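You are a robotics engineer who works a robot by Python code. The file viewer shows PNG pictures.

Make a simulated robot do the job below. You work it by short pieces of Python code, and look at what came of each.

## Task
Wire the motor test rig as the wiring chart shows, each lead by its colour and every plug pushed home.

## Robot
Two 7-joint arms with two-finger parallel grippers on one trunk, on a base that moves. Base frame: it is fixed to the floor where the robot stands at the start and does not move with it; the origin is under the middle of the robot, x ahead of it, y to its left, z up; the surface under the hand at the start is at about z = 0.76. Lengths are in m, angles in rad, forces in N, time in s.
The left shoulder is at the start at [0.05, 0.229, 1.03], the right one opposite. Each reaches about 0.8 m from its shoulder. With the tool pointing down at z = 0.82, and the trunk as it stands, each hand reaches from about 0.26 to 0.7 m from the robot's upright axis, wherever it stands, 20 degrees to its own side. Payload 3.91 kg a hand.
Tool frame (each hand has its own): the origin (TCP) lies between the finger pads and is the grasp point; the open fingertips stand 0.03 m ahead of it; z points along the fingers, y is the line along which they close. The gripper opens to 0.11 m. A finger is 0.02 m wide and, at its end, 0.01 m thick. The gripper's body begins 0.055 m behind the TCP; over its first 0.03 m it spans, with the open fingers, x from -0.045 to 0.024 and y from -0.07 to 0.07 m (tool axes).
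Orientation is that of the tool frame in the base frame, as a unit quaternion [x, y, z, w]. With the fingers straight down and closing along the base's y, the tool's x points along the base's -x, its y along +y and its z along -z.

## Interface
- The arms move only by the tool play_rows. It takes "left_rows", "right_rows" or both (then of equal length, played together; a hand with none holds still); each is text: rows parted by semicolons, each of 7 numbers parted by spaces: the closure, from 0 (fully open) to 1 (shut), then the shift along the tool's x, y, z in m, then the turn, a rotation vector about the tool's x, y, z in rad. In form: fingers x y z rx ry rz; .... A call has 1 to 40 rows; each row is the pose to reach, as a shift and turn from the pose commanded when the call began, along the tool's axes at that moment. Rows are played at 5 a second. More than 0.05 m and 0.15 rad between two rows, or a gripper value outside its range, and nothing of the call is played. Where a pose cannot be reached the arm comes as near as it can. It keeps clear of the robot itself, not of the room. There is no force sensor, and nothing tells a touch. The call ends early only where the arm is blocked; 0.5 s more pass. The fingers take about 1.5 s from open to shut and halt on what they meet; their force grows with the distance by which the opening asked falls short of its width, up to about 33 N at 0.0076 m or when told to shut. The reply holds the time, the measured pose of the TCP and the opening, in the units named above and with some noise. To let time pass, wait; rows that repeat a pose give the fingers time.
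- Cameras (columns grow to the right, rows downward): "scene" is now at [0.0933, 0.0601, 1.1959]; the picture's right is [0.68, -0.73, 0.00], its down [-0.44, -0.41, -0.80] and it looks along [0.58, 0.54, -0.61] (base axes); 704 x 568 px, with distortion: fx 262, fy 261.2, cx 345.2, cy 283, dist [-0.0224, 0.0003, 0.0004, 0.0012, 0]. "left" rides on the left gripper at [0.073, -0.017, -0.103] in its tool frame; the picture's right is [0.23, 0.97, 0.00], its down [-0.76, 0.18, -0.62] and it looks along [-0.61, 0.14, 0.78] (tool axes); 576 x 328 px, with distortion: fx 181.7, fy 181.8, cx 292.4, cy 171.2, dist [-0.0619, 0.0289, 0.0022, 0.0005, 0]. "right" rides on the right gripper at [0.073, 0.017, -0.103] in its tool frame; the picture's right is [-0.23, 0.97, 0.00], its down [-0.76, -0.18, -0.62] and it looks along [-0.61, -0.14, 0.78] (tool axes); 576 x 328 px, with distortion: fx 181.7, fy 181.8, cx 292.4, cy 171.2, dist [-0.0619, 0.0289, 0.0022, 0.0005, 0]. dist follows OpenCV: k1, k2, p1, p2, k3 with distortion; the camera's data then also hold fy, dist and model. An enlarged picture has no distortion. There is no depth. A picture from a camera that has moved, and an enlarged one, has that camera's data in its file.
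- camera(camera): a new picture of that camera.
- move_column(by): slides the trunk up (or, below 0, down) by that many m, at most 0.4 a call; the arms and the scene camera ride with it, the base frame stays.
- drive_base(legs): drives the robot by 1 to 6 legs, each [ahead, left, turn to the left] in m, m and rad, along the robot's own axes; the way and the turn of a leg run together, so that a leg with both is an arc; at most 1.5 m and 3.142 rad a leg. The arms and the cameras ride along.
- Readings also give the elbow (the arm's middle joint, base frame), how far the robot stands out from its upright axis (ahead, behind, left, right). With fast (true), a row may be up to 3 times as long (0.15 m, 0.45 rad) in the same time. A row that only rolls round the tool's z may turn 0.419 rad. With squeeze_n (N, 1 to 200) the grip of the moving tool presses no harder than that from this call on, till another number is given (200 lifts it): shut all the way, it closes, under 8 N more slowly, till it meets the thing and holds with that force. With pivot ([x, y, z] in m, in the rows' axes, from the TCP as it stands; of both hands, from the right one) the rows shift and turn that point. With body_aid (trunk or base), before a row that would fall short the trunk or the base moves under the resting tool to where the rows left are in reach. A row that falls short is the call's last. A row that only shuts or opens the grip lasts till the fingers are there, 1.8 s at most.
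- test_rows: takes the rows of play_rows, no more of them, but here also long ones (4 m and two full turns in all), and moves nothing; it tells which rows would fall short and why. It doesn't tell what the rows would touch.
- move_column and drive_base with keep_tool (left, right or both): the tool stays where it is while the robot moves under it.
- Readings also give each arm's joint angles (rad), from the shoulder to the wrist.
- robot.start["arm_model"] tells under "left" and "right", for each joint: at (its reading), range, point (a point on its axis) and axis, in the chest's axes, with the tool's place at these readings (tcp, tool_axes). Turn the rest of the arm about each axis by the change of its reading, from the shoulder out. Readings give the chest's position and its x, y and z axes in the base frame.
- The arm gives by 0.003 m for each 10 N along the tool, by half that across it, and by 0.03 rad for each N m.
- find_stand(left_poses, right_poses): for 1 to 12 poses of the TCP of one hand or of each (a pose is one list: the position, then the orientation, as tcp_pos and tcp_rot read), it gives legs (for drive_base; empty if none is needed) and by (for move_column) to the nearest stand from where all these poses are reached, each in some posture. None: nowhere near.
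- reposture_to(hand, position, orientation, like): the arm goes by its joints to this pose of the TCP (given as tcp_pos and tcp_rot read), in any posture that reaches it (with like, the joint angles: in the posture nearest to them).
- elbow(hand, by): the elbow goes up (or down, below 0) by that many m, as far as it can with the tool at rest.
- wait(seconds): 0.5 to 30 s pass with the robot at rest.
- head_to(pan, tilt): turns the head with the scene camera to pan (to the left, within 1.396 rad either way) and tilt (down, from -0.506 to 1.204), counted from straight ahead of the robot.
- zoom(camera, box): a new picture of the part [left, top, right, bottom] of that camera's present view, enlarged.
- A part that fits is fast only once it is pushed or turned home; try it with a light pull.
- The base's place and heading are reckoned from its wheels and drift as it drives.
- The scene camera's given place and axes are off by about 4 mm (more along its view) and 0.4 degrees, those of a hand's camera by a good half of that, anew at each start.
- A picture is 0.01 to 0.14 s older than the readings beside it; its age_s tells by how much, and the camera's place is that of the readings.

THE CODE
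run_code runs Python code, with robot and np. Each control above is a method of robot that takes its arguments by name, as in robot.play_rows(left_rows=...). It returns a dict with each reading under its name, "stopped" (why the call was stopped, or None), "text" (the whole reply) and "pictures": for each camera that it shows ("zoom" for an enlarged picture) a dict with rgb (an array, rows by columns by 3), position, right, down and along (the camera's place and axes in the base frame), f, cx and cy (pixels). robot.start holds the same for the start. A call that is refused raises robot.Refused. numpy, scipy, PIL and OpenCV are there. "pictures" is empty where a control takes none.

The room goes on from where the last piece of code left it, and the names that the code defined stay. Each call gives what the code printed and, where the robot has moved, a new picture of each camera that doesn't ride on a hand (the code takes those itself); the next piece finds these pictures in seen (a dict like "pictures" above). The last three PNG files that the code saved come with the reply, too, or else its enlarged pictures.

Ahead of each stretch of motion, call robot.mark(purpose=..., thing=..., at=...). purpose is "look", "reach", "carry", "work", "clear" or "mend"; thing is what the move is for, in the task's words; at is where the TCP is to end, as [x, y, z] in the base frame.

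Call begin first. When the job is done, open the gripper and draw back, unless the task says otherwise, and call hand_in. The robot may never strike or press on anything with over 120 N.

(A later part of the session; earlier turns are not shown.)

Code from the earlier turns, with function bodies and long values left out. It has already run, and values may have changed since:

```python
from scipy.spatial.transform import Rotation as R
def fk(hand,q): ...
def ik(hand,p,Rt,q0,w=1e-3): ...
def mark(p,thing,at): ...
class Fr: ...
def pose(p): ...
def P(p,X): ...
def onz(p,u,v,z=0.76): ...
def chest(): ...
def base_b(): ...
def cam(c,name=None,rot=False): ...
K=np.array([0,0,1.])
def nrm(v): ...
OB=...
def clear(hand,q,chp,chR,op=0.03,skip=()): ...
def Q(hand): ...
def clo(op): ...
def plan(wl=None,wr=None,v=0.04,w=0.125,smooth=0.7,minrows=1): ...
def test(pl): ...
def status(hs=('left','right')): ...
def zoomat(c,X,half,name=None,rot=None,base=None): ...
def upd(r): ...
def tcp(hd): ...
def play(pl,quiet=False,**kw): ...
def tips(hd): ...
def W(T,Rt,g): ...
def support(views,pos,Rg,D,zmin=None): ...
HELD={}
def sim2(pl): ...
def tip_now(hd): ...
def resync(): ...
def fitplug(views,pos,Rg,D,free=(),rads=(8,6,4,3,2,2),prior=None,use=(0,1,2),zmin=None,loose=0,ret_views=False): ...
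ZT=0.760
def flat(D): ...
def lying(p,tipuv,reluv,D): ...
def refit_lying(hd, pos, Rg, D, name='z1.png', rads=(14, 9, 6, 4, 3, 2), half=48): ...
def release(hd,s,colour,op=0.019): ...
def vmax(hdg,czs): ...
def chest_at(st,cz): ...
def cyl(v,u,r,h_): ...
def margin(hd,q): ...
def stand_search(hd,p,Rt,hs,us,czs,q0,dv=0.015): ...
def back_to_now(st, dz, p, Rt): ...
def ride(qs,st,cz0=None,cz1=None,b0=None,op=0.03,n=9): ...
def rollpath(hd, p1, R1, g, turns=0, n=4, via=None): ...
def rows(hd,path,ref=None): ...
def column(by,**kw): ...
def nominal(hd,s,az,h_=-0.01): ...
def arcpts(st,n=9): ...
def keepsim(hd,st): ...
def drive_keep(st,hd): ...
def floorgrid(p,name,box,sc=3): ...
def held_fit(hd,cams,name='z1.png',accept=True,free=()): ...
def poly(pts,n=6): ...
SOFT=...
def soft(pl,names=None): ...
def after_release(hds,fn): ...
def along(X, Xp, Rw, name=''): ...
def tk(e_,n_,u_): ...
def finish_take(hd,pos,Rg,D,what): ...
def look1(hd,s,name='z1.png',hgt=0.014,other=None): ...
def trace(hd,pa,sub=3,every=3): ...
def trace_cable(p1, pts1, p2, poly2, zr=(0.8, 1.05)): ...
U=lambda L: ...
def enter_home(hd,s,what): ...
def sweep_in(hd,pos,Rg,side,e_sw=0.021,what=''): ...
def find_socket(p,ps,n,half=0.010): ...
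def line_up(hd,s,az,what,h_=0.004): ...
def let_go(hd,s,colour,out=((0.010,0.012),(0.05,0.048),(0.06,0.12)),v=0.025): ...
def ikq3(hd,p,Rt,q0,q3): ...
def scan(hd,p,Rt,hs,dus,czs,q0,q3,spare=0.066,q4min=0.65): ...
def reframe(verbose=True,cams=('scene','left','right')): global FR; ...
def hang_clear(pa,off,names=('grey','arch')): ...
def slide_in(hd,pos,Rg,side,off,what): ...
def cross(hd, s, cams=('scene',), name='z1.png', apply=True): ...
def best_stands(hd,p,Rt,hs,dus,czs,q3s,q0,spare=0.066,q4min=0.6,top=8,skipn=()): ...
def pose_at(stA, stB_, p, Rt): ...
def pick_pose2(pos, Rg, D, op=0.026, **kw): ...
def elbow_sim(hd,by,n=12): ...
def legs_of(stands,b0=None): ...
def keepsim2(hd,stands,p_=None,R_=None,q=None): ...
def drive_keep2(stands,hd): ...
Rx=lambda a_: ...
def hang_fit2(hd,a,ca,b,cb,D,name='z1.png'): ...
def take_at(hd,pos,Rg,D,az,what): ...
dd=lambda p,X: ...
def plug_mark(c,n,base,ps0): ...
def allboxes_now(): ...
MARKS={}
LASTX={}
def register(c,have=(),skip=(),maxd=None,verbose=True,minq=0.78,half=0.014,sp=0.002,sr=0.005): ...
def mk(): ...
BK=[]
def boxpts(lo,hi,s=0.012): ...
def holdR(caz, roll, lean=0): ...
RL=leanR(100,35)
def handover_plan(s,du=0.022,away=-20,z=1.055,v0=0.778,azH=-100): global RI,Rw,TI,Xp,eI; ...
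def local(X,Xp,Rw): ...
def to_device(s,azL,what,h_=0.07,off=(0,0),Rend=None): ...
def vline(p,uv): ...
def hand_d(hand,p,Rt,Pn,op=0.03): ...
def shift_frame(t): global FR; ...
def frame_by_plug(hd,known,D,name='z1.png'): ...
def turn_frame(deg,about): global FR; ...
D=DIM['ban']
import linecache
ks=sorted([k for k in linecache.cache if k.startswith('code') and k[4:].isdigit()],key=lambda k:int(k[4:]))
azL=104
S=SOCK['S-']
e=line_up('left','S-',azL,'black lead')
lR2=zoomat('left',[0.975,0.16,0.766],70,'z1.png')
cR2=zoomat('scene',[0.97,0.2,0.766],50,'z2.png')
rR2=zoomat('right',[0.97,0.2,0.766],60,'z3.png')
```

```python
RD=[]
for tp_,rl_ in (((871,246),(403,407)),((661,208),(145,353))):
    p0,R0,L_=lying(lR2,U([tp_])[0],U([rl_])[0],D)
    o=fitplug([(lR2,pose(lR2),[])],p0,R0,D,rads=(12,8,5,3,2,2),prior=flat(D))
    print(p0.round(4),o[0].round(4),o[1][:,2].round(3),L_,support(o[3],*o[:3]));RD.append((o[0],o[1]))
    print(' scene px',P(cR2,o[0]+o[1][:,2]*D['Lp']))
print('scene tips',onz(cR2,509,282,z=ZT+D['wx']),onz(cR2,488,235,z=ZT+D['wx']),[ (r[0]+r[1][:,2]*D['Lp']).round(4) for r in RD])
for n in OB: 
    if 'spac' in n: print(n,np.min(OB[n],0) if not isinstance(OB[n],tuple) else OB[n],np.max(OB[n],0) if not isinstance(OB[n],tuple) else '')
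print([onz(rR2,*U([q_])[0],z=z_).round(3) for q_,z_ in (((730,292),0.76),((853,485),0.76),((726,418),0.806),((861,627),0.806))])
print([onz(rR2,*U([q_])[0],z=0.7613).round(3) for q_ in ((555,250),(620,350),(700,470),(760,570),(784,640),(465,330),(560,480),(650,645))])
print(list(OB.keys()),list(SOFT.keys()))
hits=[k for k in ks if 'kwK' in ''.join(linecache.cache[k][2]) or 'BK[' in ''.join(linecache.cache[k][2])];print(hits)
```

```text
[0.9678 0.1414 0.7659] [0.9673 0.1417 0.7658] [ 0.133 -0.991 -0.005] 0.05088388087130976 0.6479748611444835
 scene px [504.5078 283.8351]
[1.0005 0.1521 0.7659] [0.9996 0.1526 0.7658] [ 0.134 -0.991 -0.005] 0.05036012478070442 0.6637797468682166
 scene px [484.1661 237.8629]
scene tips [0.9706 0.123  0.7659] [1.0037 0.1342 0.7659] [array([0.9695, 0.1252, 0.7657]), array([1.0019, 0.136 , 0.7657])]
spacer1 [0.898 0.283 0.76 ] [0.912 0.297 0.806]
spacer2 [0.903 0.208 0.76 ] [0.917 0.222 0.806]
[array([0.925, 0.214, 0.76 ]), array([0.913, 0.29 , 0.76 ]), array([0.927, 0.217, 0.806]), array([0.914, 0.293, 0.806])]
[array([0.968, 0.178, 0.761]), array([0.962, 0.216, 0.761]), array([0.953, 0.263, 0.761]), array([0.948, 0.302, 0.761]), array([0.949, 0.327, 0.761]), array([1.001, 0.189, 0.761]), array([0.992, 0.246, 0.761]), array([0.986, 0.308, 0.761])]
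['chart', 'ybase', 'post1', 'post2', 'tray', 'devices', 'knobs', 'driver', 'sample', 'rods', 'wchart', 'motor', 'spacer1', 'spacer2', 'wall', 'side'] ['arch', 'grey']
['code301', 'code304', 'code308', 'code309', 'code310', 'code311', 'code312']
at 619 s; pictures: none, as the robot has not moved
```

```python
for n,c_ in (('spacer1',(0.910,0.291)),('spacer2',(0.922,0.216))):
    OB[n][:,:2]+=np.array(c_)-(OB[n][:,:2].min(0)+OB[n][:,:2].max(0))/2
RD[0]=(RD[0][0]+np.array([0.0005,-0.001,0]),RD[0][1])
pos,Rg=RD[0];print(BK[0][0],BK[0][1][:,2])
print([(d,round(vmax(np.radians(d),[1.27]),3),round(vmax(np.radians(d),[1.09]),3)) for d in range(0,100,10)])
for ro in (7,11):
    kw=dict(cam_front=False,lean=0,roll=ro,lift=0.0003)
    T,Rt=pick_pose2(pos,Rg,D,op=0.024,**kw);T=T-np.array([0.004,0,0]);print(ro,T,Rt[:,2].round(2),Rt[:,0].round(2),sorted((round(float(v),3),n,k) for n in('wall','spacer1','spacer2','devices') for k,v in hand_d('right',T-0.03*Rt[:,2],Rt,OB[n],0.03).items())[:4])
    o=best_stands('right',T-0.03*Rt[:,2],Rt,(50,60,70,80,90),(-0.08,-0.04,0,0.04,0.08),(1.06,1.09,1.12,1.15),(-1.65,),[0.95,1.65,-1.6,0.65,-1.3,1.2,-1.3],top=0,skipn=('wall',))
    for dg in (50,60,70,80,90):
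        for o_ in sorted([x for x in o if x[1]==dg and x[0]>0.04],key=lambda x:-x[5][3])[:2]: print('  ',o_[1:])
```

```text
[0.9765 0.5846 0.7659] [-0.01   -1.      0.0002]
[(0, np.float64(0.307), np.float64(0.265)), (10, np.float64(0.284), np.float64(0.243)), (20, np.float64(0.263), np.float64(0.223)), (30, np.float64(0.244), np.float64(0.201)), (40, np.float64(0.222), np.float64(0.183)), (50, np.float64(0.205), np.float64(0.172)), (60, np.float64(0.194), np.float64(0.169)), (70, np.float64(0.19), np.float64(0.173)), (80, np.float64(0.193), np.float64(0.185)), (90, np.float64(0.203), np.float64(0.201))]
7 [0.9643 0.1398 0.763 ] [ 0.12  0.02 -0.99] [-0.13  0.99  0.  ] [(0.019, 'wall', 'body'), (0.039, 'wall', 'wrist'), (0.041, 'wall', 'finger'), (0.049, 'wall', 'cam')]
   (60, array([0.128, 0.248]), 0.04, 1.06, array([ 1.33,  1.42, -1.65,  0.64, -1.35,  1.23, -1.45]), [(0.051, 'chart', 'upper'), (0.054, 'chart', 'elb')], (0.159, 'arch'), np.float64(0.042))
   (70, array([0.124, 0.208]), 0.04, 1.06, array([ 1.2 ,  1.61, -1.65,  0.7 , -1.22,  1.18, -1.44]), [(0.051, 'chart', 'upper'), (0.055, 'chart', 'elb')], (0.16, 'arch'), np.float64(0.049))
   (70, array([0.124, 0.168]), 0, 1.09, array([ 1.13,  1.51, -1.65,  0.66, -1.19,  1.12, -1.39]), [(0.046, 'chart', 'upper'), (0.056, 'chart', 'elb')], (0.156, 'arch'), np.float64(0.049))
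   (80, array([0.127, 0.167]), 0.04, 1.06, array([ 0.8 ,  1.77, -1.65,  0.75, -0.82,  1.04, -1.5 ]), [(0.076, 'chart', 'upper'), (0.083, 'chart', 'elb')], (0.182, 'arch'), np.float64(0.058))
   (80, array([0.127, 0.127]), 0, 1.09, array([ 0.84,  1.67, -1.65,  0.71, -0.88,  1.01, -1.42]), [(0.064, 'chart', 'upper'), (0.077, 'chart', 'elb')], (0.173, 'arch'), np.float64(0.057))
   (90, array([0.137, 0.086]), 0, 1.06, array([ 0.19,  1.83, -1.65,  0.8 , -0.12,  0.91, -1.67]), [(0.102, 'chart', 'upper'), (0.126, 'chart', 'elb')], (0.207, 'grey'), np.float64(0.063))
   (90, array([0.137, 0.126]), 0.04, 1.06, array([-0.31,  1.8 , -1.65,  0.79,  0.5 ,  0.95, -1.98]), [(0.145, 'spacer2', 'fore'), (0.153, 'chart', 'upper')], (0.216, 'grey'), np.float64(0.063))
11 [0.9642 0.1397 0.7645] [ 0.19  0.03 -0.98] [-0.13  0.99 -0.  ] [(0.027, 'wall', 'body'), (0.044, 'wall', 'finger'), (0.05, 'wall', 'wrist'), (0.059, 'wall', 'cam')]
   (50, array([0.139, 0.326]), 0.08, 1.06, array([ 1.37,  1.35, -1.65,  0.71, -1.4 ,  1.16, -1.49]), [(0.053, 'chart', 'elb'), (0.053, 'chart', 'upper')], (0.164, 'arch'), np.float64(0.035))
   (50, array([0.139, 0.286]), 0.04, 1.09, array([ 1.3 ,  1.27, -1.65,  0.7 , -1.39,  1.1 , -1.41]), [(0.044, 'chart', 'upper'), (0.045, 'chart', 'elb')], (0.155, 'arch'), np.float64(0.034))
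   (60, array([0.128, 0.288]), 0.08, 1.06, array([ 1.28,  1.55, -1.65,  0.76, -1.33,  1.13, -1.47]), [(0.052, 'chart', 'elb'), (0.052, 'chart', 'upper')], (0.163, 'arch'), np.float64(0.042))
   (60, array([0.128, 0.248]), 0.04, 1.09, array([ 1.21,  1.46, -1.65,  0.76, -1.31,  1.06, -1.4 ]), [(0.046, 'chart', 'upper'), (0.047, 'chart', 'elb')], (0.156, 'arch'), np.float64(0.041))
   (70, array([0.124, 0.248]), 0.08, 1.06, array([ 1.09,  1.73, -1.65,  0.81, -1.13,  1.04, -1.48]), [(0.062, 'chart', 'elb'), (0.062, 'chart', 'upper')], (0.17, 'arch'), np.float64(0.049))
   (70, array([0.124, 0.208]), 0.04, 1.09, array([ 1.04,  1.64, -1.65,  0.8 , -1.13,  0.98, -1.4 ]), [(0.058, 'chart', 'upper'), (0.061, 'chart', 'elb')], (0.164, 'arch'), np.float64(0.049))
   (80, array([0.127, 0.167]), 0.04, 1.06, array([ 0.79,  1.84, -1.65,  0.89, -0.85,  0.91, -1.44]), [(0.071, 'chart', 'upper'), (0.078, 'chart', 'elb')], (0.177, 'arch'), np.float64(0.058))
   (80, array([0.127, 0.127]), 0, 1.09, array([ 0.83,  1.74, -1.65,  0.86, -0.94,  0.89, -1.34]), [(0.061, 'chart', 'upper'), (0.074, 'chart', 'elb')], (0.166, 'arch'), np.float64(0.057))
   (90, array([0.137, 0.086]), 0, 1.06, array([ 0.19,  1.89, -1.65,  0.94, -0.12,  0.76, -1.66]), [(0.106, 'chart', 'upper'), (0.131, 'chart', 'elb')], (0.203, 'grey'), np.float64(0.063))
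   (90, array([0.137, 0.046]), -0.04, 1.06, array([ 0.64,  1.87, -1.65,  0.93, -0.73,  0.86, -1.32]), [(0.05, 'chart', 'upper'), (0.078, 'chart', 'elb')], (0.167, 'arch'), np.float64(0.063))
at 619 s; pictures: none, as the robot has not moved
```

```python
pos,Rg=RD[0];kwR=dict(cam_front=False,lean=0,roll=8,lift=0.0003)
T,Rt=pick_pose2(pos,Rg,D,op=0.024,**kwR);T=T-np.array([0.004,0,0])
stR=(0.137,0.11,np.radians(90));stsR=[(0.122,0.10,np.radians(62)),stR]
print([round(vmax(s_[2],[1.27])-s_[0],3) for s_ in legs_of(stsR)[1]],legs_of(stsR)[0])
pE=W([0.80,0.12,1.10],Rt,0)[0]
def mk():
    T0=tips('left');R0=tcp('left')[1];e_=nrm(-R0[:,2]*[1,1,0])
    wl=[W(T0+e_*0.012+K*0.011,R0,clo(0.019)),W(T0+e_*0.06+K*0.045,R0,clo(0.019)),W([0.755,0.26,0.96],RL,clo(0.026)),W([0.735,0.42,1.02],RL,clo(0.034))]
    pr,Rr=tcp('right')
    wr=[(pr,Rr,clo(0.026)),(pr+[0,0.01,0.002],Rr,clo(0.026)),((pr+pE)/2+K*0.005,R.from_matrix([Rr,Rt]).mean().as_matrix(),clo(0.03)),(pE,Rt,clo(0.03))]
    return plan(wl=wl,wr=wr,v=0.035)
pl=after_release(['left'],mk);qs=sim2(pl);test(pl);soft(pl,['arch'])
trace('left',pl['left'],every=1)
```

```text
[np.float64(0.067), np.float64(0.064), np.float64(0.061), np.float64(0.062), np.float64(0.071), np.float64(0.065), np.float64(0.062), np.float64(0.061), np.float64(0.062), np.float64(0.066)] [[-0.09596685017805189, 0.06725077402334848, 1.0949157281678197], [0.01346537803048582, -0.012256818949154542, 0.4886921905584123]]
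left 14 rows; ikerr 0.0000 q end [ 1.12  1.17 -1.16  1.42  1.98 -1.32 -1.25] elbow [0.417 0.594 1.213] [((0.017, 0), ('devices', 'finger')), ((0.048, 0), ('knobs', 'finger')), ((0.08, 0), ('devices', 'body')), ((0.095, 0), ('driver', 'finger'))]
right 14 rows; ikerr 0.0000 q end [ 1.63 -0.01 -1.47  0.98 -1.68  1.59 -0.73] elbow [ 0.587 -0.121  1.285] [((0.144, 0), ('chart', 'elb')), ((0.157, 3), ('chart', 'upper')), ((0.159, 0), ('chart', 'fore')), ((0.161, 0), ('chart', 'body'))]
hands apart (0.238, 13, 'right', 'cam') grip distance [0.36 0.36 0.35 0.34 0.33 0.32 0.3  0.3  0.3  0.3  0.31 0.32 0.32 0.32] max 0.357
test: every row is in reach
left arch (0.203, 0, 'finger') end (0.536, 13, 'finger')
right arch (0.128, 0, 'finger') end (0.266, 13, 'finger')
    [ 0.97  0.37 -1.39  1.06  1.57 -0.81 -0.86] 0.0
    [ 0.99  0.45 -1.38  1.15  1.57 -0.83 -0.83] 0.0
    [ 1.    0.54 -1.37  1.25  1.58 -0.85 -0.81] 0.0
    [ 1.02  0.62 -1.36  1.33  1.6  -0.89 -0.82] 0.0
    [ 1.04  0.7  -1.34  1.4   1.64 -0.93 -0.84] 0.0
    [ 1.06  0.77 -1.31  1.45  1.68 -0.98 -0.87] 0.0
    [ 1.08  0.84 -1.29  1.49  1.72 -1.03 -0.9 ] 0.0
    [ 1.09  0.9  -1.26  1.52  1.77 -1.08 -0.94] 0.0
    [ 1.1   0.97 -1.24  1.52  1.82 -1.12 -1.  ] 0.0
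    [ 1.1   1.03 -1.22  1.51  1.86 -1.16 -1.06] 0.0
    [ 1.11  1.08 -1.2   1.49  1.91 -1.21 -1.12] 0.0
    [ 1.11  1.12 -1.18  1.46  1.94 -1.26 -1.18] 0.0
    [ 1.12  1.16 -1.17  1.43  1.97 -1.3  -1.23] 0.0
    [ 1.12  1.17 -1.16  1.42  1.98 -1.32 -1.25] 0.0
    [ 1.12  1.17 -1.16  1.42  1.98 -1.32 -1.25] 0.0
  max joint step 0.1
at 619 s; pictures: scene
```

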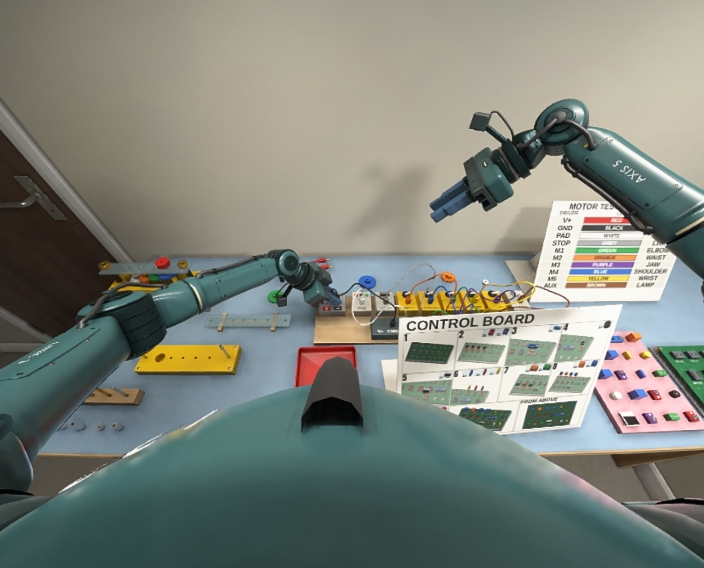

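```python
am=robot.start['arm_model']['right'];print([np.round(j['range'],2) for j in am['joints']] if 'joints' in am else am.keys() if isinstance(am,dict) else am)
qLw=qs['left'][-1]
for X_,Rr_ in (([0.80,0.12,1.06],holdR(95,12,0)),([0.79,0.10,1.07],holdR(95,16,-8))):
    pE,RE=W(X_,Rr_,0)[:2];chp,chR=chest();q=Q('right')
    for s_ in np.linspace(0,1,6)[1:]:
        Ri=R.from_matrix([tcp('right')[1],RE]).mean(weights=[1-s_,s_]).as_matrix();q,e=ik('right',chR.T@(tcp('right')[0]*(1-s_)+pE*s_-chp),chR.T@Ri,q)
    print('start',q.round(2),e)
    for s_ in legs_of(stsR)[1]:
        chp,chR=chest_at(s_,1.266);q,e=ik('right',chR.T@(pE-chp),chR.T@RE,q);print(s_.round(3),q.round(2),round(e,4),clear('right',q,chp,chR)[0],clear('left',qLw,chp,chR)[0],(chR@fk('right',q)[2][3]+chp).round(2))
dzc=0.185;pH=T+K*(dzc+0.05)+np.array([-0.012,0,0])-0.03*Rt[:,2]
for q0 in ([0.8,1.75,-1.6,0.8,-0.9,1.1,-1.2],[0.2,1.8,-1.6,0.8,-0.2,1.0,-1.6],q):
    q1,e=ik('right',chR.T@(pH-chp),chR.T@Rt,np.array(q0));chp2=chp-K*dzc;q2,e2=ik('right',chR.T@(T-0.03*Rt[:,2]-chp2),chR.T@Rt,q1)
    print(q1.round(2),round(e,4),(chR@fk('right',q1)[2][3]+chp).round(2),'low',q2.round(2),round(e2,4),clear('right',q2,chp2,chR,0.03,skip=('wall',))[:3],clear('left',qLw,chp2,chR)[:1])
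```

```text
dict_keys(['at', 'range', 'point', 'axis', 'slides', 'tcp', 'tool_axes'])
start [ 1.55  0.03 -1.51  1.1  -1.79  1.5  -0.61] 2.8496465784479127e-06
[0.213 0.103 0.206] [ 1.54  0.41 -1.5   1.37 -1.79  1.53 -0.49] 0.0 (0.175, 'chart', 'upper') (0.175, 'post2', 'finger') [ 0.62 -0.15  1.26]
[0.19  0.11  0.425] [ 1.53  0.75 -1.49  1.55 -1.79  1.54 -0.44] 0.0 (0.175, 'chart', 'upper') (0.175, 'rods', 'finger') [ 0.63 -0.16  1.26]
[0.167 0.112 0.644] [ 1.52  1.1  -1.48  1.68 -1.78  1.53 -0.44] 0.0 (0.176, 'chart', 'upper') (0.223, 'rods', 'finger') [ 0.63 -0.16  1.26]
[0.144 0.108 0.863] [ 1.52  1.44 -1.48  1.76 -1.76  1.51 -0.47] 0.0 (0.18, 'chart', 'upper') (0.337, 'rods', 'finger') [ 0.62 -0.15  1.26]
[0.122 0.1   1.082] [ 1.52  1.77 -1.5   1.79 -1.73  1.48 -0.55] 0.0 (0.185, 'chart', 'elb') (0.478, 'rods', 'finger') [ 0.6  -0.14  1.27]
[0.125 0.101 1.18 ] [ 1.52  1.95 -1.51  1.84 -1.72  1.46 -0.58] 0.0 (0.187, 'chart', 'elb') (0.531, 'rods', 'finger') [ 0.59 -0.14  1.27]
[0.129 0.103 1.278] [ 1.53  2.12 -1.52  1.88 -1.72  1.45 -0.62] 0.0 (0.189, 'chart', 'elb') (0.584, 'rods', 'finger') [ 0.58 -0.13  1.27]
[0.132 0.105 1.375] [ 1.53  2.3  -1.53  1.9  -1.71  1.44 -0.67] 0.0 (0.189, 'chart', 'elb') (0.636, 'rods', 'finger') [ 0.57 -0.12  1.27]
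[0.134 0.107 1.473] [ 1.54  2.46 -1.54  1.9  -1.7   1.43 -0.73] 0.0 (0.189, 'chart', 'elb') (0.674, 'chart', 'upper') [ 0.56 -0.11  1.27]
[0.137 0.11  1.571] [ 2.18  2.54 -1.46  1.85 -2.11  1.98 -0.98] 0.0089 (0.048, 'chart', 'elb') (0.672, 'chart', 'upper') [ 0.56 -0.04  1.13]
start [ 1.51  0.23 -1.44  1.36 -1.81  1.41 -0.56] 1.3502918787345222e-06
[0.213 0.103 0.206] [ 1.5   0.59 -1.43  1.59 -1.82  1.43 -0.47] 0.0 (0.164, 'chart', 'elb') (0.175, 'post2', 'finger') [ 0.61 -0.21  1.25]
[0.19  0.11  0.425] [ 1.48  0.93 -1.41  1.74 -1.8   1.42 -0.45] 0.0 (0.166, 'chart', 'elb') (0.175, 'rods', 'finger') [ 0.61 -0.21  1.25]
[0.167 0.112 0.644] [ 1.46  1.28 -1.4   1.85 -1.77  1.4  -0.46] 0.0 (0.173, 'chart', 'body') (0.223, 'rods', 'finger') [ 0.61 -0.21  1.26]
[0.144 0.108 0.863] [ 1.45  1.63 -1.41  1.91 -1.73  1.35 -0.52] 0.0 (0.173, 'chart', 'body') (0.337, 'rods', 'finger') [ 0.59 -0.2   1.27]
[0.122 0.1   1.082] [ 1.46  1.95 -1.46  1.91 -1.68  1.29 -0.62] 0.0 (0.173, 'chart', 'body') (0.478, 'rods', 'finger') [ 0.56 -0.18  1.28]
[0.125 0.101 1.18 ] [ 1.47  2.13 -1.48  1.95 -1.66  1.28 -0.66] 0.0 (0.173, 'chart', 'body') (0.531, 'rods', 'finger') [ 0.55 -0.18  1.28]
[0.129 0.103 1.278] [ 1.49  2.31 -1.5   1.97 -1.64  1.27 -0.71] 0.0 (0.173, 'chart', 'body') (0.584, 'rods', 'finger') [ 0.54 -0.17  1.28]
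[0.132 0.105 1.375] [ 1.5   2.47 -1.52  1.97 -1.62  1.26 -0.78] 0.0 (0.173, 'chart', 'body') (0.636, 'rods', 'finger') [ 0.53 -0.15  1.28]
[0.134 0.107 1.473] [ 2.33  2.54 -1.46  1.93 -2.09  1.98 -1.04] 0.0088 (0.031, 'chart', 'elb') (0.674, 'chart', 'upper') [ 0.54 -0.06  1.1 ]
[0.137 0.11  1.571] [ 2.19  2.54 -1.36  1.78 -2.04  1.98 -1.08] 0.0375 (0.048, 'chart', 'elb') (0.672, 'chart', 'upper') [ 0.56 -0.04  1.13]
[ 0.93  2.02 -1.79  0.97 -0.85  0.99 -1.39] 0.0 [0.65 0.07 1.33] low [ 1.08  1.88 -2.04  0.8  -0.73  0.94 -1.48] 0.0 [(0.06, 'spacer2', 'finger'), (0.063, 'spacer2', 'body'), (0.076, 'devices', 'body')] [(0.583, 'chart', 'upper')]
[ 0.28  1.97 -1.73  0.97 -0.15  0.86 -1.69] 0.0 [0.66 0.13 1.36] low [ 0.33  1.8  -1.84  0.8  -0.06  0.85 -1.73] 0.0 [(0.06, 'spacer2', 'finger'), (0.063, 'spacer2', 'body'), (0.076, 'devices', 'body')] [(0.583, 'chart', 'upper')]
[ 2.23  2.14 -1.66  0.97 -2.16  1.61 -1.34] 0.0 [0.64 0.05 1.17] low [ 2.34  2.11 -1.81  0.8  -2.16  1.48 -1.41] 0.0 [(0.035, 'chart', 'upper'), (0.043, 'chart', 'elb'), (0.06, 'spacer2', 'finger')] [(0.583, 'chart', 'upper')]
at 619 s; pictures: none, as the robot has not moved
```

```python
stR=(0.135,0.115,np.radians(87));stsR=[(0.123,0.10,np.radians(60)),stR]
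print([round(vmax(s_[2],[1.27])-s_[0],3) for s_ in legs_of(stsR)[1]])
for X_,Rr_ in (([0.82,0.17,1.05],holdR(95,16,-6)),([0.83,0.16,1.06],holdR(95,20,-6))):
    pE,RE=W(X_,Rr_,0)[:2];chp,chR=chest();q=Q('right')
    for s_ in np.linspace(0,1,6)[1:]:
        Ri=R.from_matrix([tcp('right')[1],RE]).mean(weights=[1-s_,s_]).as_matrix();q,e=ik('right',chR.T@(tcp('right')[0]*(1-s_)+pE*s_-chp),chR.T@Ri,q)
    print('start',q.round(2),e)
    for s_ in legs_of(stsR)[1]:
        chp,chR=chest_at(s_,1.266);q,e=ik('right',chR.T@(pE-chp),chR.T@RE,q);print(s_.round(3),q.round(2),round(e,4),clear('right',q,chp,chR)[0],(chR@fk('right',q)[2][3]+chp).round(2))
for q0 in ([0.8,1.75,-1.6,0.8,-0.9,1.1,-1.2],[0.4,1.8,-1.6,0.8,-0.4,1.0,-1.6]):
    q1,e=ik('right',chR.T@(pH-chp),chR.T@Rt,np.array(q0));chp2=chp-K*dzc;q2,e2=ik('right',chR.T@(T-0.03*Rt[:,2]-chp2),chR.T@Rt,q1)
    print(q1.round(2),round(e,4),(chR@fk('right',q1)[2][3]+chp).round(2),'low',q2.round(2),round(e2,4),clear('right',q2,chp2,chR,0.03,skip=('wall','spacer2','devices'))[:3])
```

```text
[np.float64(0.068), np.float64(0.066), np.float64(0.063), np.float64(0.063), np.float64(0.071), np.float64(0.065), np.float64(0.062), np.float64(0.06), np.float64(0.061), np.float64(0.064)]
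start [ 1.52 -0.07 -1.49  0.95 -1.82  1.35 -0.65] 4.12483381008033e-06
[0.213 0.103 0.199] [ 1.51  0.3  -1.49  1.25 -1.84  1.38 -0.51] 0.0 (0.166, 'chart', 'elb') [ 0.62 -0.12  1.25]
[0.191 0.109 0.411] [ 1.5   0.64 -1.48  1.44 -1.84  1.39 -0.45] 0.0 (0.166, 'chart', 'upper') [ 0.64 -0.13  1.25]
[0.168 0.111 0.623] [ 1.49  0.98 -1.47  1.58 -1.83  1.39 -0.43] 0.0 (0.169, 'chart', 'upper') [ 0.64 -0.13  1.25]
[0.145 0.108 0.835] [ 1.47  1.31 -1.47  1.68 -1.8   1.36 -0.45] 0.0 (0.174, 'chart', 'upper') [ 0.63 -0.13  1.26]
[0.123 0.1   1.047] [ 1.46  1.63 -1.48  1.72 -1.76  1.32 -0.51] 0.0 (0.178, 'wall', 'body') [ 0.62 -0.12  1.27]
[0.126 0.103 1.141] [ 1.46  1.8  -1.5   1.78 -1.74  1.29 -0.52] 0.0 (0.178, 'wall', 'body') [ 0.61 -0.12  1.27]
[0.129 0.105 1.236] [ 1.46  1.98 -1.52  1.83 -1.73  1.27 -0.55] 0.0 (0.178, 'wall', 'body') [ 0.6  -0.11  1.28]
[0.131 0.108 1.33 ] [ 1.47  2.15 -1.55  1.86 -1.71  1.25 -0.6 ] 0.0 (0.178, 'wall', 'body') [ 0.59 -0.11  1.28]
[0.133 0.112 1.424] [ 1.48  2.31 -1.57  1.87 -1.69  1.23 -0.66] 0.0 (0.178, 'wall', 'body') [ 0.58 -0.1   1.28]
[0.135 0.115 1.518] [ 1.49  2.46 -1.59  1.87 -1.67  1.22 -0.73] 0.0 (0.178, 'wall', 'body') [ 0.56 -0.08  1.28]
start [ 1.53 -0.02 -1.49  1.03 -1.87  1.33 -0.62] 3.2543361524600246e-06
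[0.213 0.103 0.199] [ 1.52  0.34 -1.49  1.31 -1.89  1.36 -0.5 ] 0.0 (0.168, 'chart', 'upper') [ 0.62 -0.14  1.25]
[0.191 0.109 0.411] [ 1.51  0.68 -1.48  1.49 -1.89  1.37 -0.44] 0.0 (0.169, 'chart', 'upper') [ 0.63 -0.14  1.25]
[0.168 0.111 0.623] [ 1.5   1.02 -1.47  1.63 -1.88  1.37 -0.43] 0.0 (0.171, 'chart', 'upper') [ 0.64 -0.15  1.25]
[0.145 0.108 0.835] [ 1.48  1.35 -1.47  1.71 -1.86  1.34 -0.45] 0.0 (0.175, 'wall', 'body') [ 0.63 -0.14  1.26]
[0.123 0.1   1.047] [ 1.48  1.67 -1.49  1.75 -1.82  1.3  -0.51] 0.0 (0.175, 'wall', 'body') [ 0.61 -0.13  1.27]
[0.126 0.103 1.141] [ 1.48  1.84 -1.5   1.81 -1.8   1.27 -0.53] 0.0 (0.175, 'wall', 'body') [ 0.61 -0.13  1.27]
[0.129 0.105 1.236] [ 1.48  2.02 -1.52  1.85 -1.78  1.25 -0.56] 0.0 (0.175, 'wall', 'body') [ 0.6  -0.12  1.28]
[0.131 0.108 1.33 ] [ 1.49  2.19 -1.54  1.88 -1.76  1.23 -0.61] 0.0 (0.175, 'wall', 'body') [ 0.58 -0.12  1.28]
[0.133 0.112 1.424] [ 1.5   2.35 -1.56  1.89 -1.74  1.22 -0.67] 0.0 (0.175, 'wall', 'body') [ 0.57 -0.1   1.28]
[0.135 0.115 1.518] [ 1.51  2.5  -1.57  1.88 -1.72  1.2  -0.74] 0.0 (0.175, 'wall', 'body') [ 0.55 -0.09  1.28]
[ 0.87  1.98 -1.7   0.97 -0.89  1.   -1.36] 0.0 [0.65 0.06 1.33] low [ 0.97  1.83 -1.92  0.81 -0.74  0.94 -1.46] 0.0 [(0.078, 'chart', 'upper'), (0.085, 'knobs', 'body'), (0.091, 'chart', 'elb')]
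[ 0.38  1.96 -1.61  0.97 -0.41  0.88 -1.55] 0.0 [0.66 0.1  1.36] low [ 0.42  1.8  -1.72  0.81 -0.33  0.86 -1.61] 0.0 [(0.085, 'knobs', 'body'), (0.097, 'spacer1', 'cam'), (0.105, 'chart', 'upper')]
at 619 s; pictures: none, as the robot has not moved
```

```python
stR=(0.133,0.125,np.radians(85));stsR=[(0.123,0.105,np.radians(60)),stR]
print([round(vmax(s_[2],[1.27])-s_[0],3) for s_ in legs_of(stsR)[1]])
pE,RE=W([0.88,0.14,1.05],holdR(96,18,-5),0)[:2]
def mk():
    T0=tips('left');R0=tcp('left')[1];e_=nrm(-R0[:,2]*[1,1,0])
    wl=[W(T0+e_*0.012+K*0.011,R0,clo(0.019)),W(T0+e_*0.06+K*0.045,R0,clo(0.019)),W([0.755,0.26,0.96],RL,clo(0.026)),W([0.735,0.42,1.02],RL,clo(0.034))]
    pr,Rr=tcp('right')
    wr=[(pr+[0,0.001,0],Rr,clo(0.026)),(pr+[0.003,0.012,0.002],Rr,clo(0.026)),((pr+pE)/2+K*0.01,R.from_matrix([Rr,RE]).mean().as_matrix(),clo(0.03)),(pE,RE,clo(0.03))]
    return plan(wl=wl,wr=wr,v=0.035)
pl=after_release(['left'],mk);qs=sim2(pl);test(pl);soft(pl,['arch']);q=qs['right'][-1]
print([ (np.round(p_+0.03*R_[:,2],3)) for p_,R_,g_ in pl['left'][:5]])
for s_ in legs_of(stsR)[1]:
    chp,chR=chest_at(s_,1.266);q,e=ik('right',chR.T@(pE-chp),chR.T@RE,q);print(s_.round(3),q.round(2),round(e,4),clear('right',q,chp,chR)[0],clear('left',qs['left'][-1],chp,chR)[0],(chR@fk('right',q)[2][3]+chp).round(2))
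for q0 in ([0.8,1.75,-1.6,0.8,-0.9,1.1,-1.2],[0.4,1.8,-1.6,0.8,-0.4,1.0,-1.6]):
    q1,e=ik('right',chR.T@(pH-chp),chR.T@Rt,np.array(q0));chp2=chp-K*dzc;q2,e2=ik('right',chR.T@(T-0.03*Rt[:,2]-chp2),chR.T@Rt,q1)
    print(q1.round(2),round(e,4),(chR@fk('right',q1)[2][3]+chp).round(2),'low',q2.round(2),round(e2,4),clear('right',q2,chp2,chR,0.03,skip=('wall','spacer2','devices'))[:3])
```

```text
[np.float64(0.068), np.float64(0.065), np.float64(0.063), np.float64(0.063), np.float64(0.071), np.float64(0.066), np.float64(0.062), np.float64(0.061), np.float64(0.062), np.float64(0.064)]
left 14 rows; ikerr 0.0000 q end [ 1.12  1.17 -1.16  1.42  1.98 -1.32 -1.25] elbow [0.417 0.594 1.213] [((0.017, 0), ('devices', 'finger')), ((0.048, 0), ('knobs', 'finger')), ((0.08, 0), ('devices', 'body')), ((0.095, 0), ('driver', 'finger'))]
right 14 rows; ikerr 0.0000 q end [ 1.53 -0.16 -1.48  0.61 -1.79  1.29 -0.92] elbow [ 0.581 -0.076  1.255] [((0.121, 13), ('wall', 'body')), ((0.131, 13), ('wall', 'finger')), ((0.144, 0), ('chart', 'elb')), ((0.15, 5), ('chart', 'upper'))]
hands apart (0.223, 13, 'right', 'cam') grip distance [0.36 0.35 0.35 0.34 0.32 0.31 0.29 0.29 0.29 0.29 0.3  0.31 0.32 0.32] max 0.356
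test: every row is in reach
left arch (0.203, 0, 'finger') end (0.536, 13, 'finger')
right arch (0.128, 0, 'finger') end (0.255, 13, 'body')
[array([0.786, 0.112, 0.823]), array([0.782, 0.131, 0.837]), array([0.776, 0.155, 0.856]), array([0.771, 0.178, 0.877]), array([0.767, 0.201, 0.899])]
[0.213 0.104 0.199] [ 1.52  0.28 -1.49  1.02 -1.82  1.32 -0.73] 0.0 (0.121, 'wall', 'body') (0.176, 'post2', 'finger') [ 0.62 -0.12  1.25]
[0.191 0.111 0.411] [ 1.51  0.64 -1.48  1.24 -1.83  1.34 -0.66] 0.0 (0.121, 'wall', 'body') (0.175, 'rods', 'finger') [ 0.64 -0.13  1.25]
[0.168 0.114 0.623] [ 1.49  0.98 -1.47  1.39 -1.82  1.33 -0.64] 0.0 (0.121, 'wall', 'body') (0.215, 'rods', 'finger') [ 0.64 -0.13  1.25]
[0.145 0.112 0.835] [ 1.47  1.31 -1.47  1.47 -1.79  1.31 -0.67] 0.0 (0.121, 'wall', 'body') (0.322, 'rods', 'finger') [ 0.63 -0.13  1.26]
[0.123 0.105 1.047] [ 1.46  1.62 -1.49  1.5  -1.74  1.27 -0.73] 0.0 (0.121, 'wall', 'body') (0.457, 'rods', 'finger') [ 0.62 -0.11  1.27]
[0.126 0.109 1.134] [ 1.46  1.78 -1.51  1.56 -1.72  1.24 -0.75] 0.0 (0.121, 'wall', 'body') (0.504, 'rods', 'finger') [ 0.62 -0.11  1.27]
[0.128 0.112 1.222] [ 1.46  1.94 -1.53  1.6  -1.7   1.22 -0.78] 0.0 (0.121, 'wall', 'body') (0.552, 'rods', 'finger') [ 0.61 -0.1   1.28]
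[0.13  0.116 1.309] [ 1.47  2.09 -1.56  1.62 -1.68  1.2  -0.82] 0.0 (0.121, 'wall', 'body') (0.6, 'rods', 'finger') [ 0.6  -0.09  1.28]
[0.132 0.121 1.396] [ 1.48  2.23 -1.58  1.62 -1.65  1.19 -0.87] 0.0 (0.121, 'wall', 'body') (0.647, 'rods', 'finger') [ 0.59 -0.08  1.28]
[0.133 0.125 1.484] [ 1.49  2.37 -1.6   1.61 -1.63  1.18 -0.94] 0.0 (0.121, 'wall', 'body') (0.68, 'chart', 'upper') [ 0.58 -0.07  1.28]
[ 0.85  1.95 -1.65  0.97 -0.91  1.01 -1.36] 0.0 [0.65 0.06 1.33] low [ 0.92  1.81 -1.86  0.8  -0.76  0.94 -1.46] 0.0 [(0.078, 'chart', 'upper'), (0.085, 'knobs', 'body'), (0.09, 'chart', 'elb')]
[ 0.35  1.95 -1.54  0.97 -0.45  0.89 -1.53] 0.0 [0.66 0.1  1.36] low [ 0.38  1.78 -1.62  0.8  -0.39  0.88 -1.59] 0.0 [(0.085, 'knobs', 'body'), (0.097, 'spacer1', 'cam'), (0.102, 'chart', 'upper')]
at 619 s; pictures: scene
```

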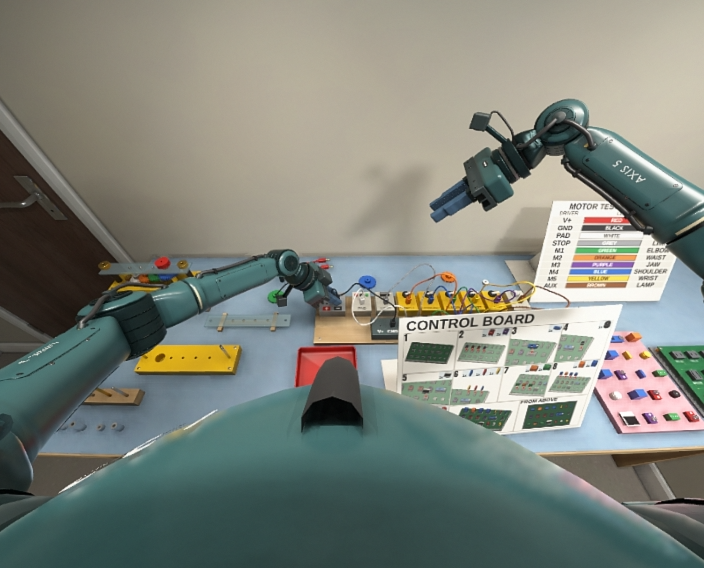

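```python
pE,RE=W([0.873,0.14,1.05],holdR(96,18,-5),0)[:2]
pl=after_release(['left'],mk)
mark('clear','black lead plug in SUPPLY -',pl['left'][-1][0]);release('left','S-','black');HELD.pop('left')
mark('reach','red lead',pE);play(pl);status()
MARKS['left']=[];OTHER=None
ck=zoomat('scene',[0.76,0.04,0.84],60,'z1.png');lk=zoomat('left',[0.76,0.04,0.84],80,'z2.png');rk=zoomat('right',[0.76,0.04,0.84],110,'z3.png')
register('scene',have=[ck]);register('left',have=[lk]);register('right',have=[rk])
```

```text
left end err mm [-0.2 -0.4 -1.7] cam [-0.6  0.3  1. ] deg [ 0.14 -0.16  0.05]
right end err mm [ 1.1 -1.3  1.4] cam [-0.5 -3.1  1. ] deg [ 0.07 -0.35  0.31]
left tips [0.735 0.42  1.02 ] open 0.0327 q [ 1.1   1.16 -1.13  1.42  1.96 -1.32 -1.25] elbow [0.415 0.594 1.214] [(0.134, 'sample', 'finger'), (0.16, 'sample', 'body')]
right tips [0.873 0.14  1.05 ] open 0.0298 q [ 1.52 -0.11 -1.48  0.7  -1.81  1.3  -0.88] elbow [ 0.584 -0.088  1.255] [(0.127, 'wall', 'body'), (0.137, 'wall', 'finger')]
t 623.1 chest [0.2314 0.0907 1.2675]
scene reg shift mm [ 0.2 -0.  -0.2] deg [-0.07  0.03  0.08] V+(0.93,0.0px) S+(0.94,0.0px)
left reg shift mm [0.8 0.2 0. ] deg [ 0.02 -0.09  0.13] S+(0.92,0.0px)
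right no sockets
at 623 s; pictures: scene, z1.png, z2.png, z3.png
```

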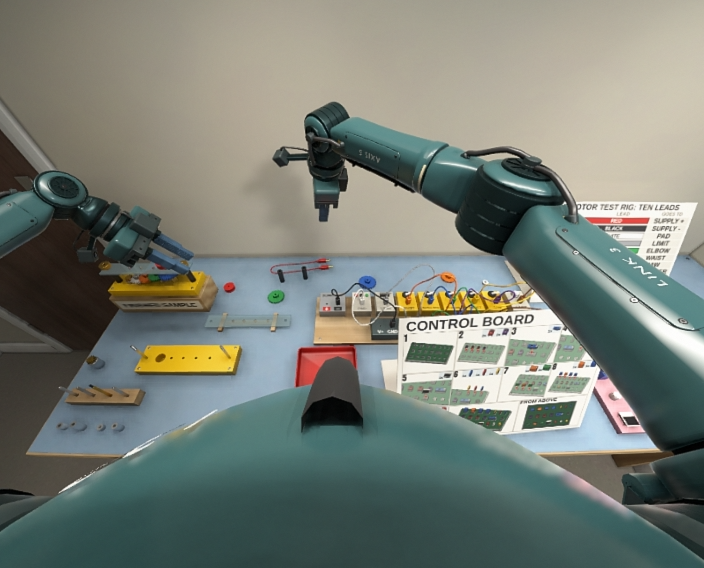

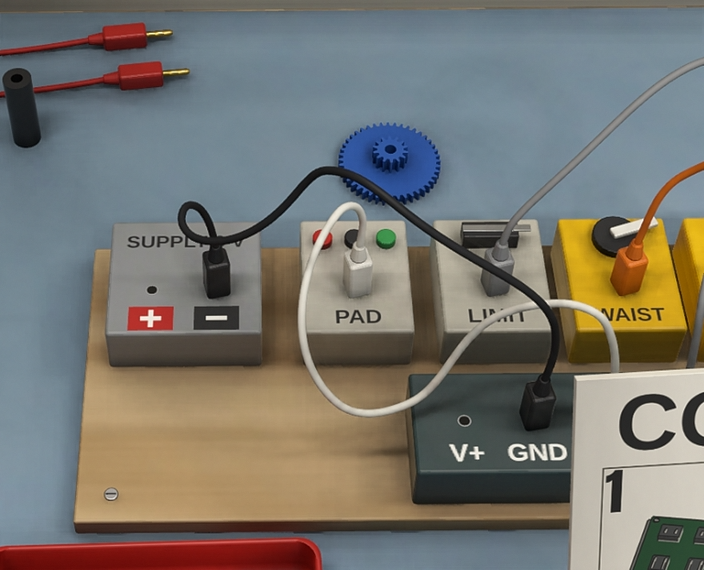

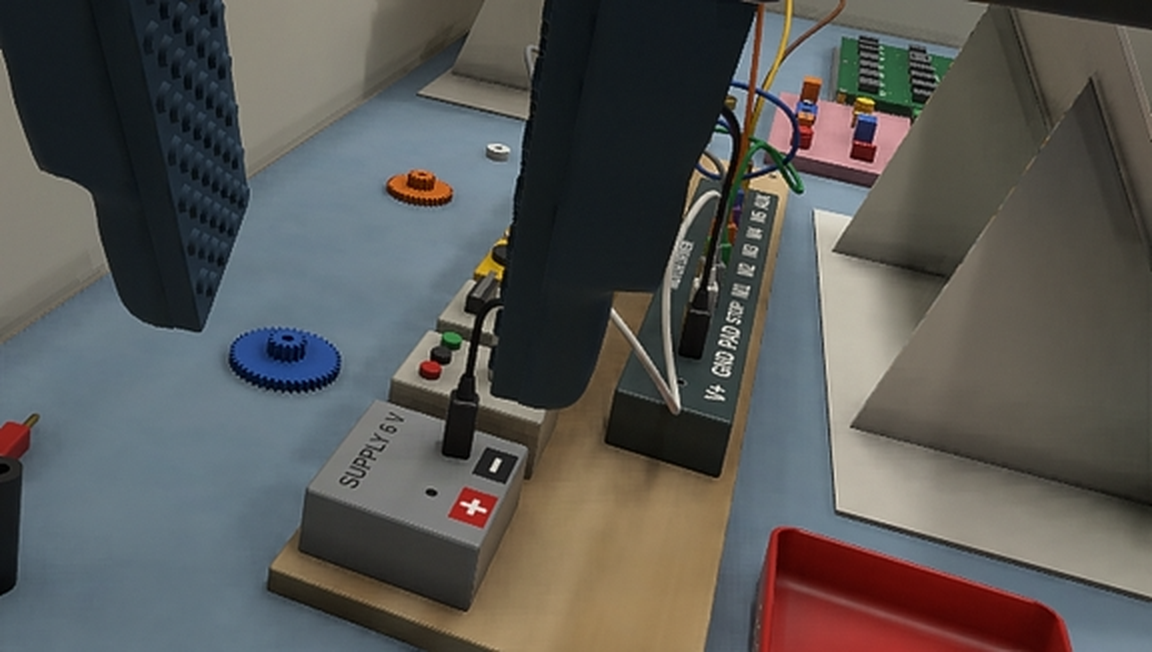

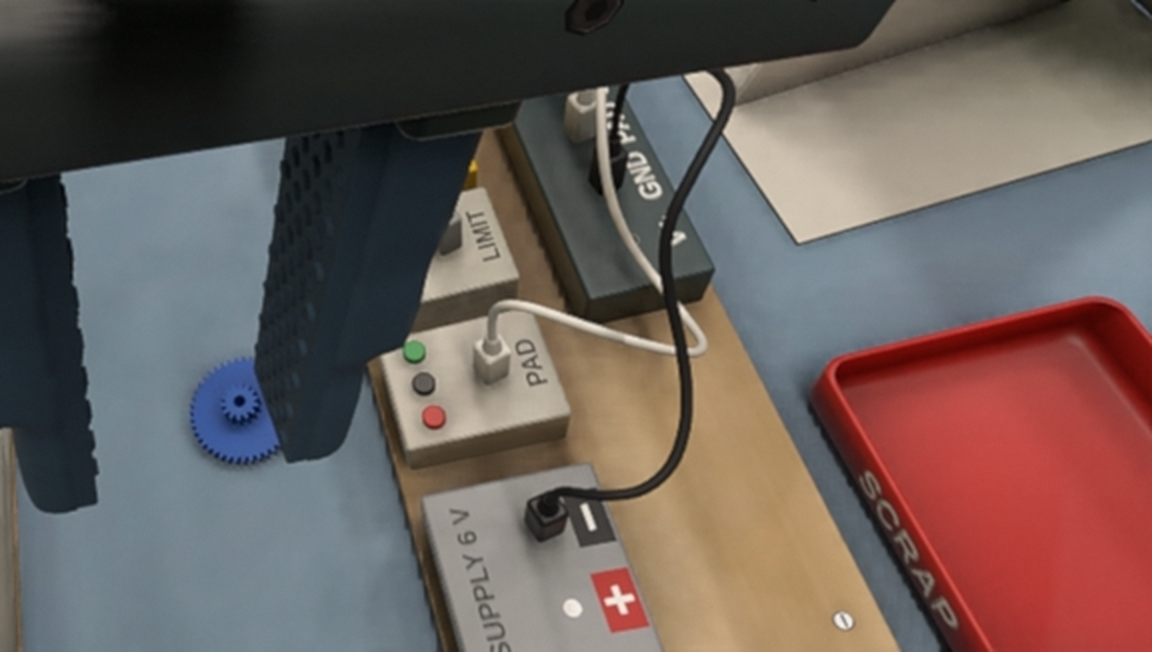

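```python
bc=[(216,240),(211,218),(197,204),(184,210),(183,228),(200,243),(235,238),(270,213),(300,184),(330,170),(365,185),(420,225),(480,262),(530,290),(552,315),(554,345),(545,378)]
br=U([(549,505),(558,492),(590,494),(630,493),(665,475),(683,430),(683,370),(670,300),(668,235),(690,180),(722,120),(728,90),(712,70)])
XB=trace_cable(ck,bc,rk,br,zr=(0.80,1.02));print(XB.round(3))
XB2=trace_cable(rk,br,ck,bc,zr=(0.80,1.02));print(XB2.round(3))
wc=[(357,240),(360,215),(348,205),(322,232),(305,285),(303,345),(325,398),(365,413),(410,400),(445,365),(490,322),(545,302),(595,310),(614,345)]
wr_=U([(493,335),(495,310),(510,303),(560,322),(620,342),(690,350),(702,338),(680,305),(640,255),(610,200),(601,140),(600,95)])
XW=trace_cable(ck,wc,rk,wr_,zr=(0.80,0.92));print(XW.round(3))
p_,R_=refit_lying('right',*RD[0],D,name='z1.png',rads=(20,14,9,6,4,3,2));print(p_,RD[0][0])
```

```text
[[ 0.784  0.104  0.843  0.326]
 [ 0.753  0.105  0.899  1.268]
 [ 0.791  0.113  0.861  0.02 ]
 [ 0.774  0.118  0.878  0.387]
 [ 0.759  0.117  0.884  1.608]
 [ 0.754  0.11   0.88   0.281]
 [ 0.746  0.094  0.893  0.777]
 [ 0.746  0.079  0.91   0.483]
 [ 0.746  0.067  0.929  0.65 ]
 [ 0.739  0.055  0.945  0.953]
 [ 0.728  0.042  0.949  0.421]
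 [ 0.714  0.021  0.942  0.812]
 [ 0.707 -0.004  0.926  7.932]
 [ 0.702 -0.024  0.914 22.269]
 [ 0.697 -0.034  0.903 23.908]
 [ 0.691 -0.036  0.892 15.115]
 [ 0.683 -0.033  0.879  0.999]]
[[0.791 0.113 0.861 0.389]
 [0.784 0.104 0.843 0.07 ]
 [0.78  0.115 0.873 0.591]
 [0.769 0.118 0.876 0.325]
 [0.76  0.117 0.887 0.31 ]
 [0.755 0.11  0.905 0.293]
 [0.746 0.09  0.898 0.916]
 [0.747 0.074 0.916 1.834]
 [0.745 0.062 0.934 0.579]
 [0.737 0.052 0.945 0.756]
 [0.724 0.038 0.95  0.956]
 [0.715 0.025 0.944 0.753]
 [0.711 0.008 0.933 0.875]]
[[ 0.742  0.042  0.896  0.276]
 [ 0.781  0.037  0.865  0.257]
 [ 0.788  0.043  0.863  0.387]
 [ 0.765  0.056  0.873  0.614]
 [ 0.744  0.064  0.862  0.065]
 [ 0.723  0.065  0.845  1.716]
 [ 0.714  0.055  0.816  2.423]
 [ 0.708  0.036  0.813  0.954]
 [ 0.713  0.016  0.815  0.411]
 [ 0.721  0.001  0.832  0.344]
 [ 0.726 -0.017  0.858  0.707]
 [ 0.723 -0.038  0.876  1.855]
 [ 0.723 -0.061  0.87  20.221]
 [ 0.717 -0.071  0.853 16.821]]
moved mm [3.3 2.6 0.1] dir [ 0.117 -0.993 -0.001] support 0.82 height by size -11.0
[0.9711 0.1433 0.7659] [0.9678 0.1407 0.7658]
at 623 s; pictures: z1.png
```

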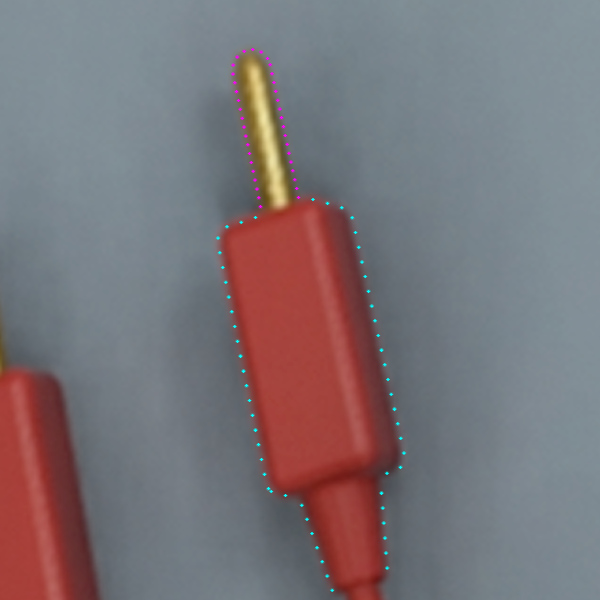

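```python
blackP=np.array([[0.787,0.105,0.835],[0.785,0.11,0.862],[0.772,0.118,0.877],[0.757,0.115,0.886],[0.746,0.093,0.895],[0.746,0.076,0.913],[0.741,0.057,0.942],[0.726,0.04,0.95],[0.713,0.02,0.942],[0.709,-0.004,0.925],[0.706,-0.028,0.908],[0.705,-0.042,0.885],[0.711,-0.042,0.835]])
whiteP=np.array([[0.787,0.037,0.835],[0.785,0.04,0.865],[0.765,0.056,0.873],[0.744,0.064,0.862],[0.723,0.063,0.84],[0.712,0.052,0.816],[0.708,0.036,0.812],[0.713,0.016,0.815],[0.721,0.001,0.832],[0.726,-0.017,0.858],[0.723,-0.038,0.876],[0.718,-0.065,0.868],[0.711,-0.074,0.835]])
SOFT['black']=poly(blackP);SOFT['white']=poly(whiteP)
RD[0]=((p_+RD[0][0])/2,R_)
mark('reach','red lead',tcp('right')[0])
r=upd(robot.drive_base(legs=legs_of(stsR)[0],keep_tool='right'));resync();print(r.get('stopped'),base_b());status()
pos,Rg=frame_by_plug('right',RD[0],D);g=cam('right','z2.png',True)
```

```text
None [0.1266 0.1234 1.4642]
left tips [-0.1533  0.6559  1.0198] open 0.0327 q [ 1.11  1.16 -1.14  1.42  1.97 -1.32 -1.24] elbow [-0.352  0.361  1.211] [(0.682, 'chart', 'upper'), (0.684, 'rods', 'finger')]
right tips [0.8723 0.121  1.0503] open 0.0298 q [ 1.46  2.38 -1.59  1.63 -1.62  1.17 -0.93] elbow [ 0.568 -0.081  1.285] [(0.13, 'wall', 'body'), (0.139, 'wall', 'finger')]
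t 636.0 chest [0.1289 0.1237 1.2648]
moved mm [-0.5 -0.5  0.1] dir [ 0.013 -1.    -0.   ] support 0.27 height by size -9.3
base [0.1272 0.124  1.4642]
at 636 s; pictures: scene, z1.png, z2.png
```

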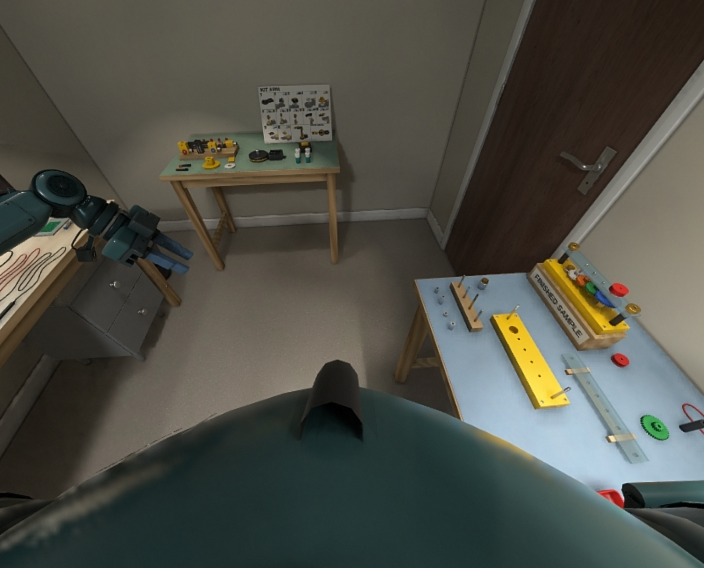

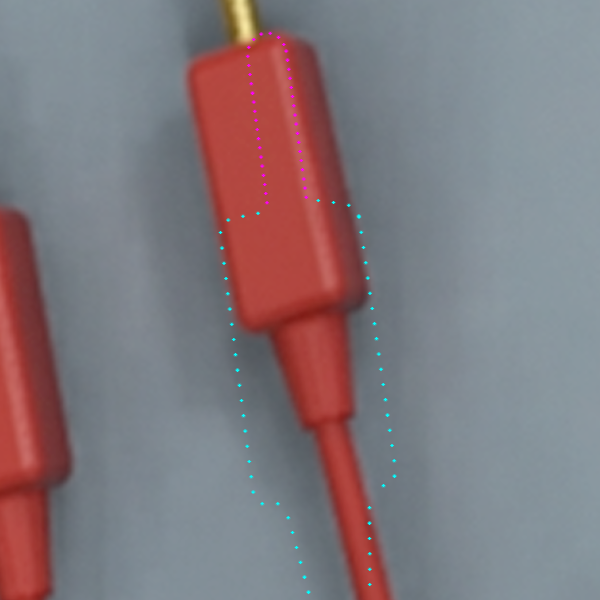

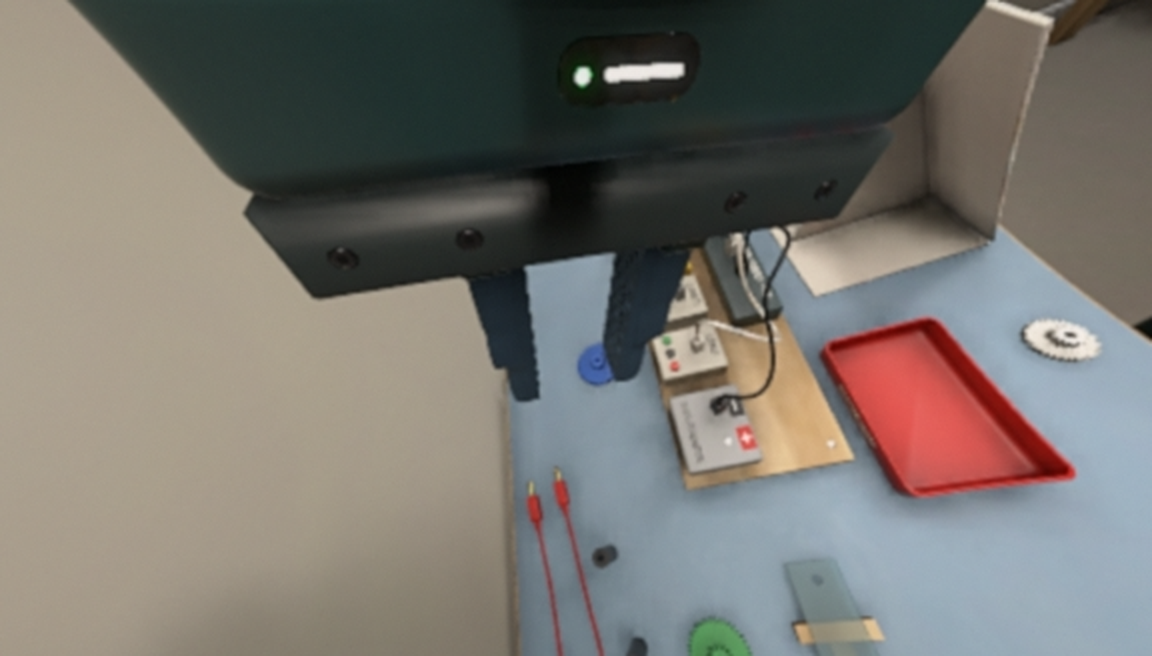

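```python
p_,R_=refit_lying('right',RD[0][0]+np.array([0.002,-0.016,0]),RD[0][1],D,name='z1.png',rads=(20,14,9,6,4,3,2))
shift_frame(RD[0][0]-p_);print('dir',R_[:,2],RD[0][1][:,2],base_b())
g2=zoomat('right',[0.76,0.04,0.84],110,'z2.png')
print('old',[onz(rk,*U([q_])[0],z=z_).round(4) for q_,z_ in (((799,243),0.76),((572,608),0.8003),((843,621),0.772))])
```

```text
moved mm [-0.1  0.8  0.1] dir [ 0.1   -0.995 -0.   ] support 0.82 height by size -11.7
dir [ 0.0999 -0.995  -0.0003] [ 0.1175 -0.9931 -0.0005] [0.1253 0.1392 1.4642]
old [array([ 0.6299, -0.0086,  0.76  ]), array([0.787 , 0.1368, 0.8003]), array([0.6913, 0.1542, 0.772 ])]
at 636 s; pictures: z1.png, z2.png
```

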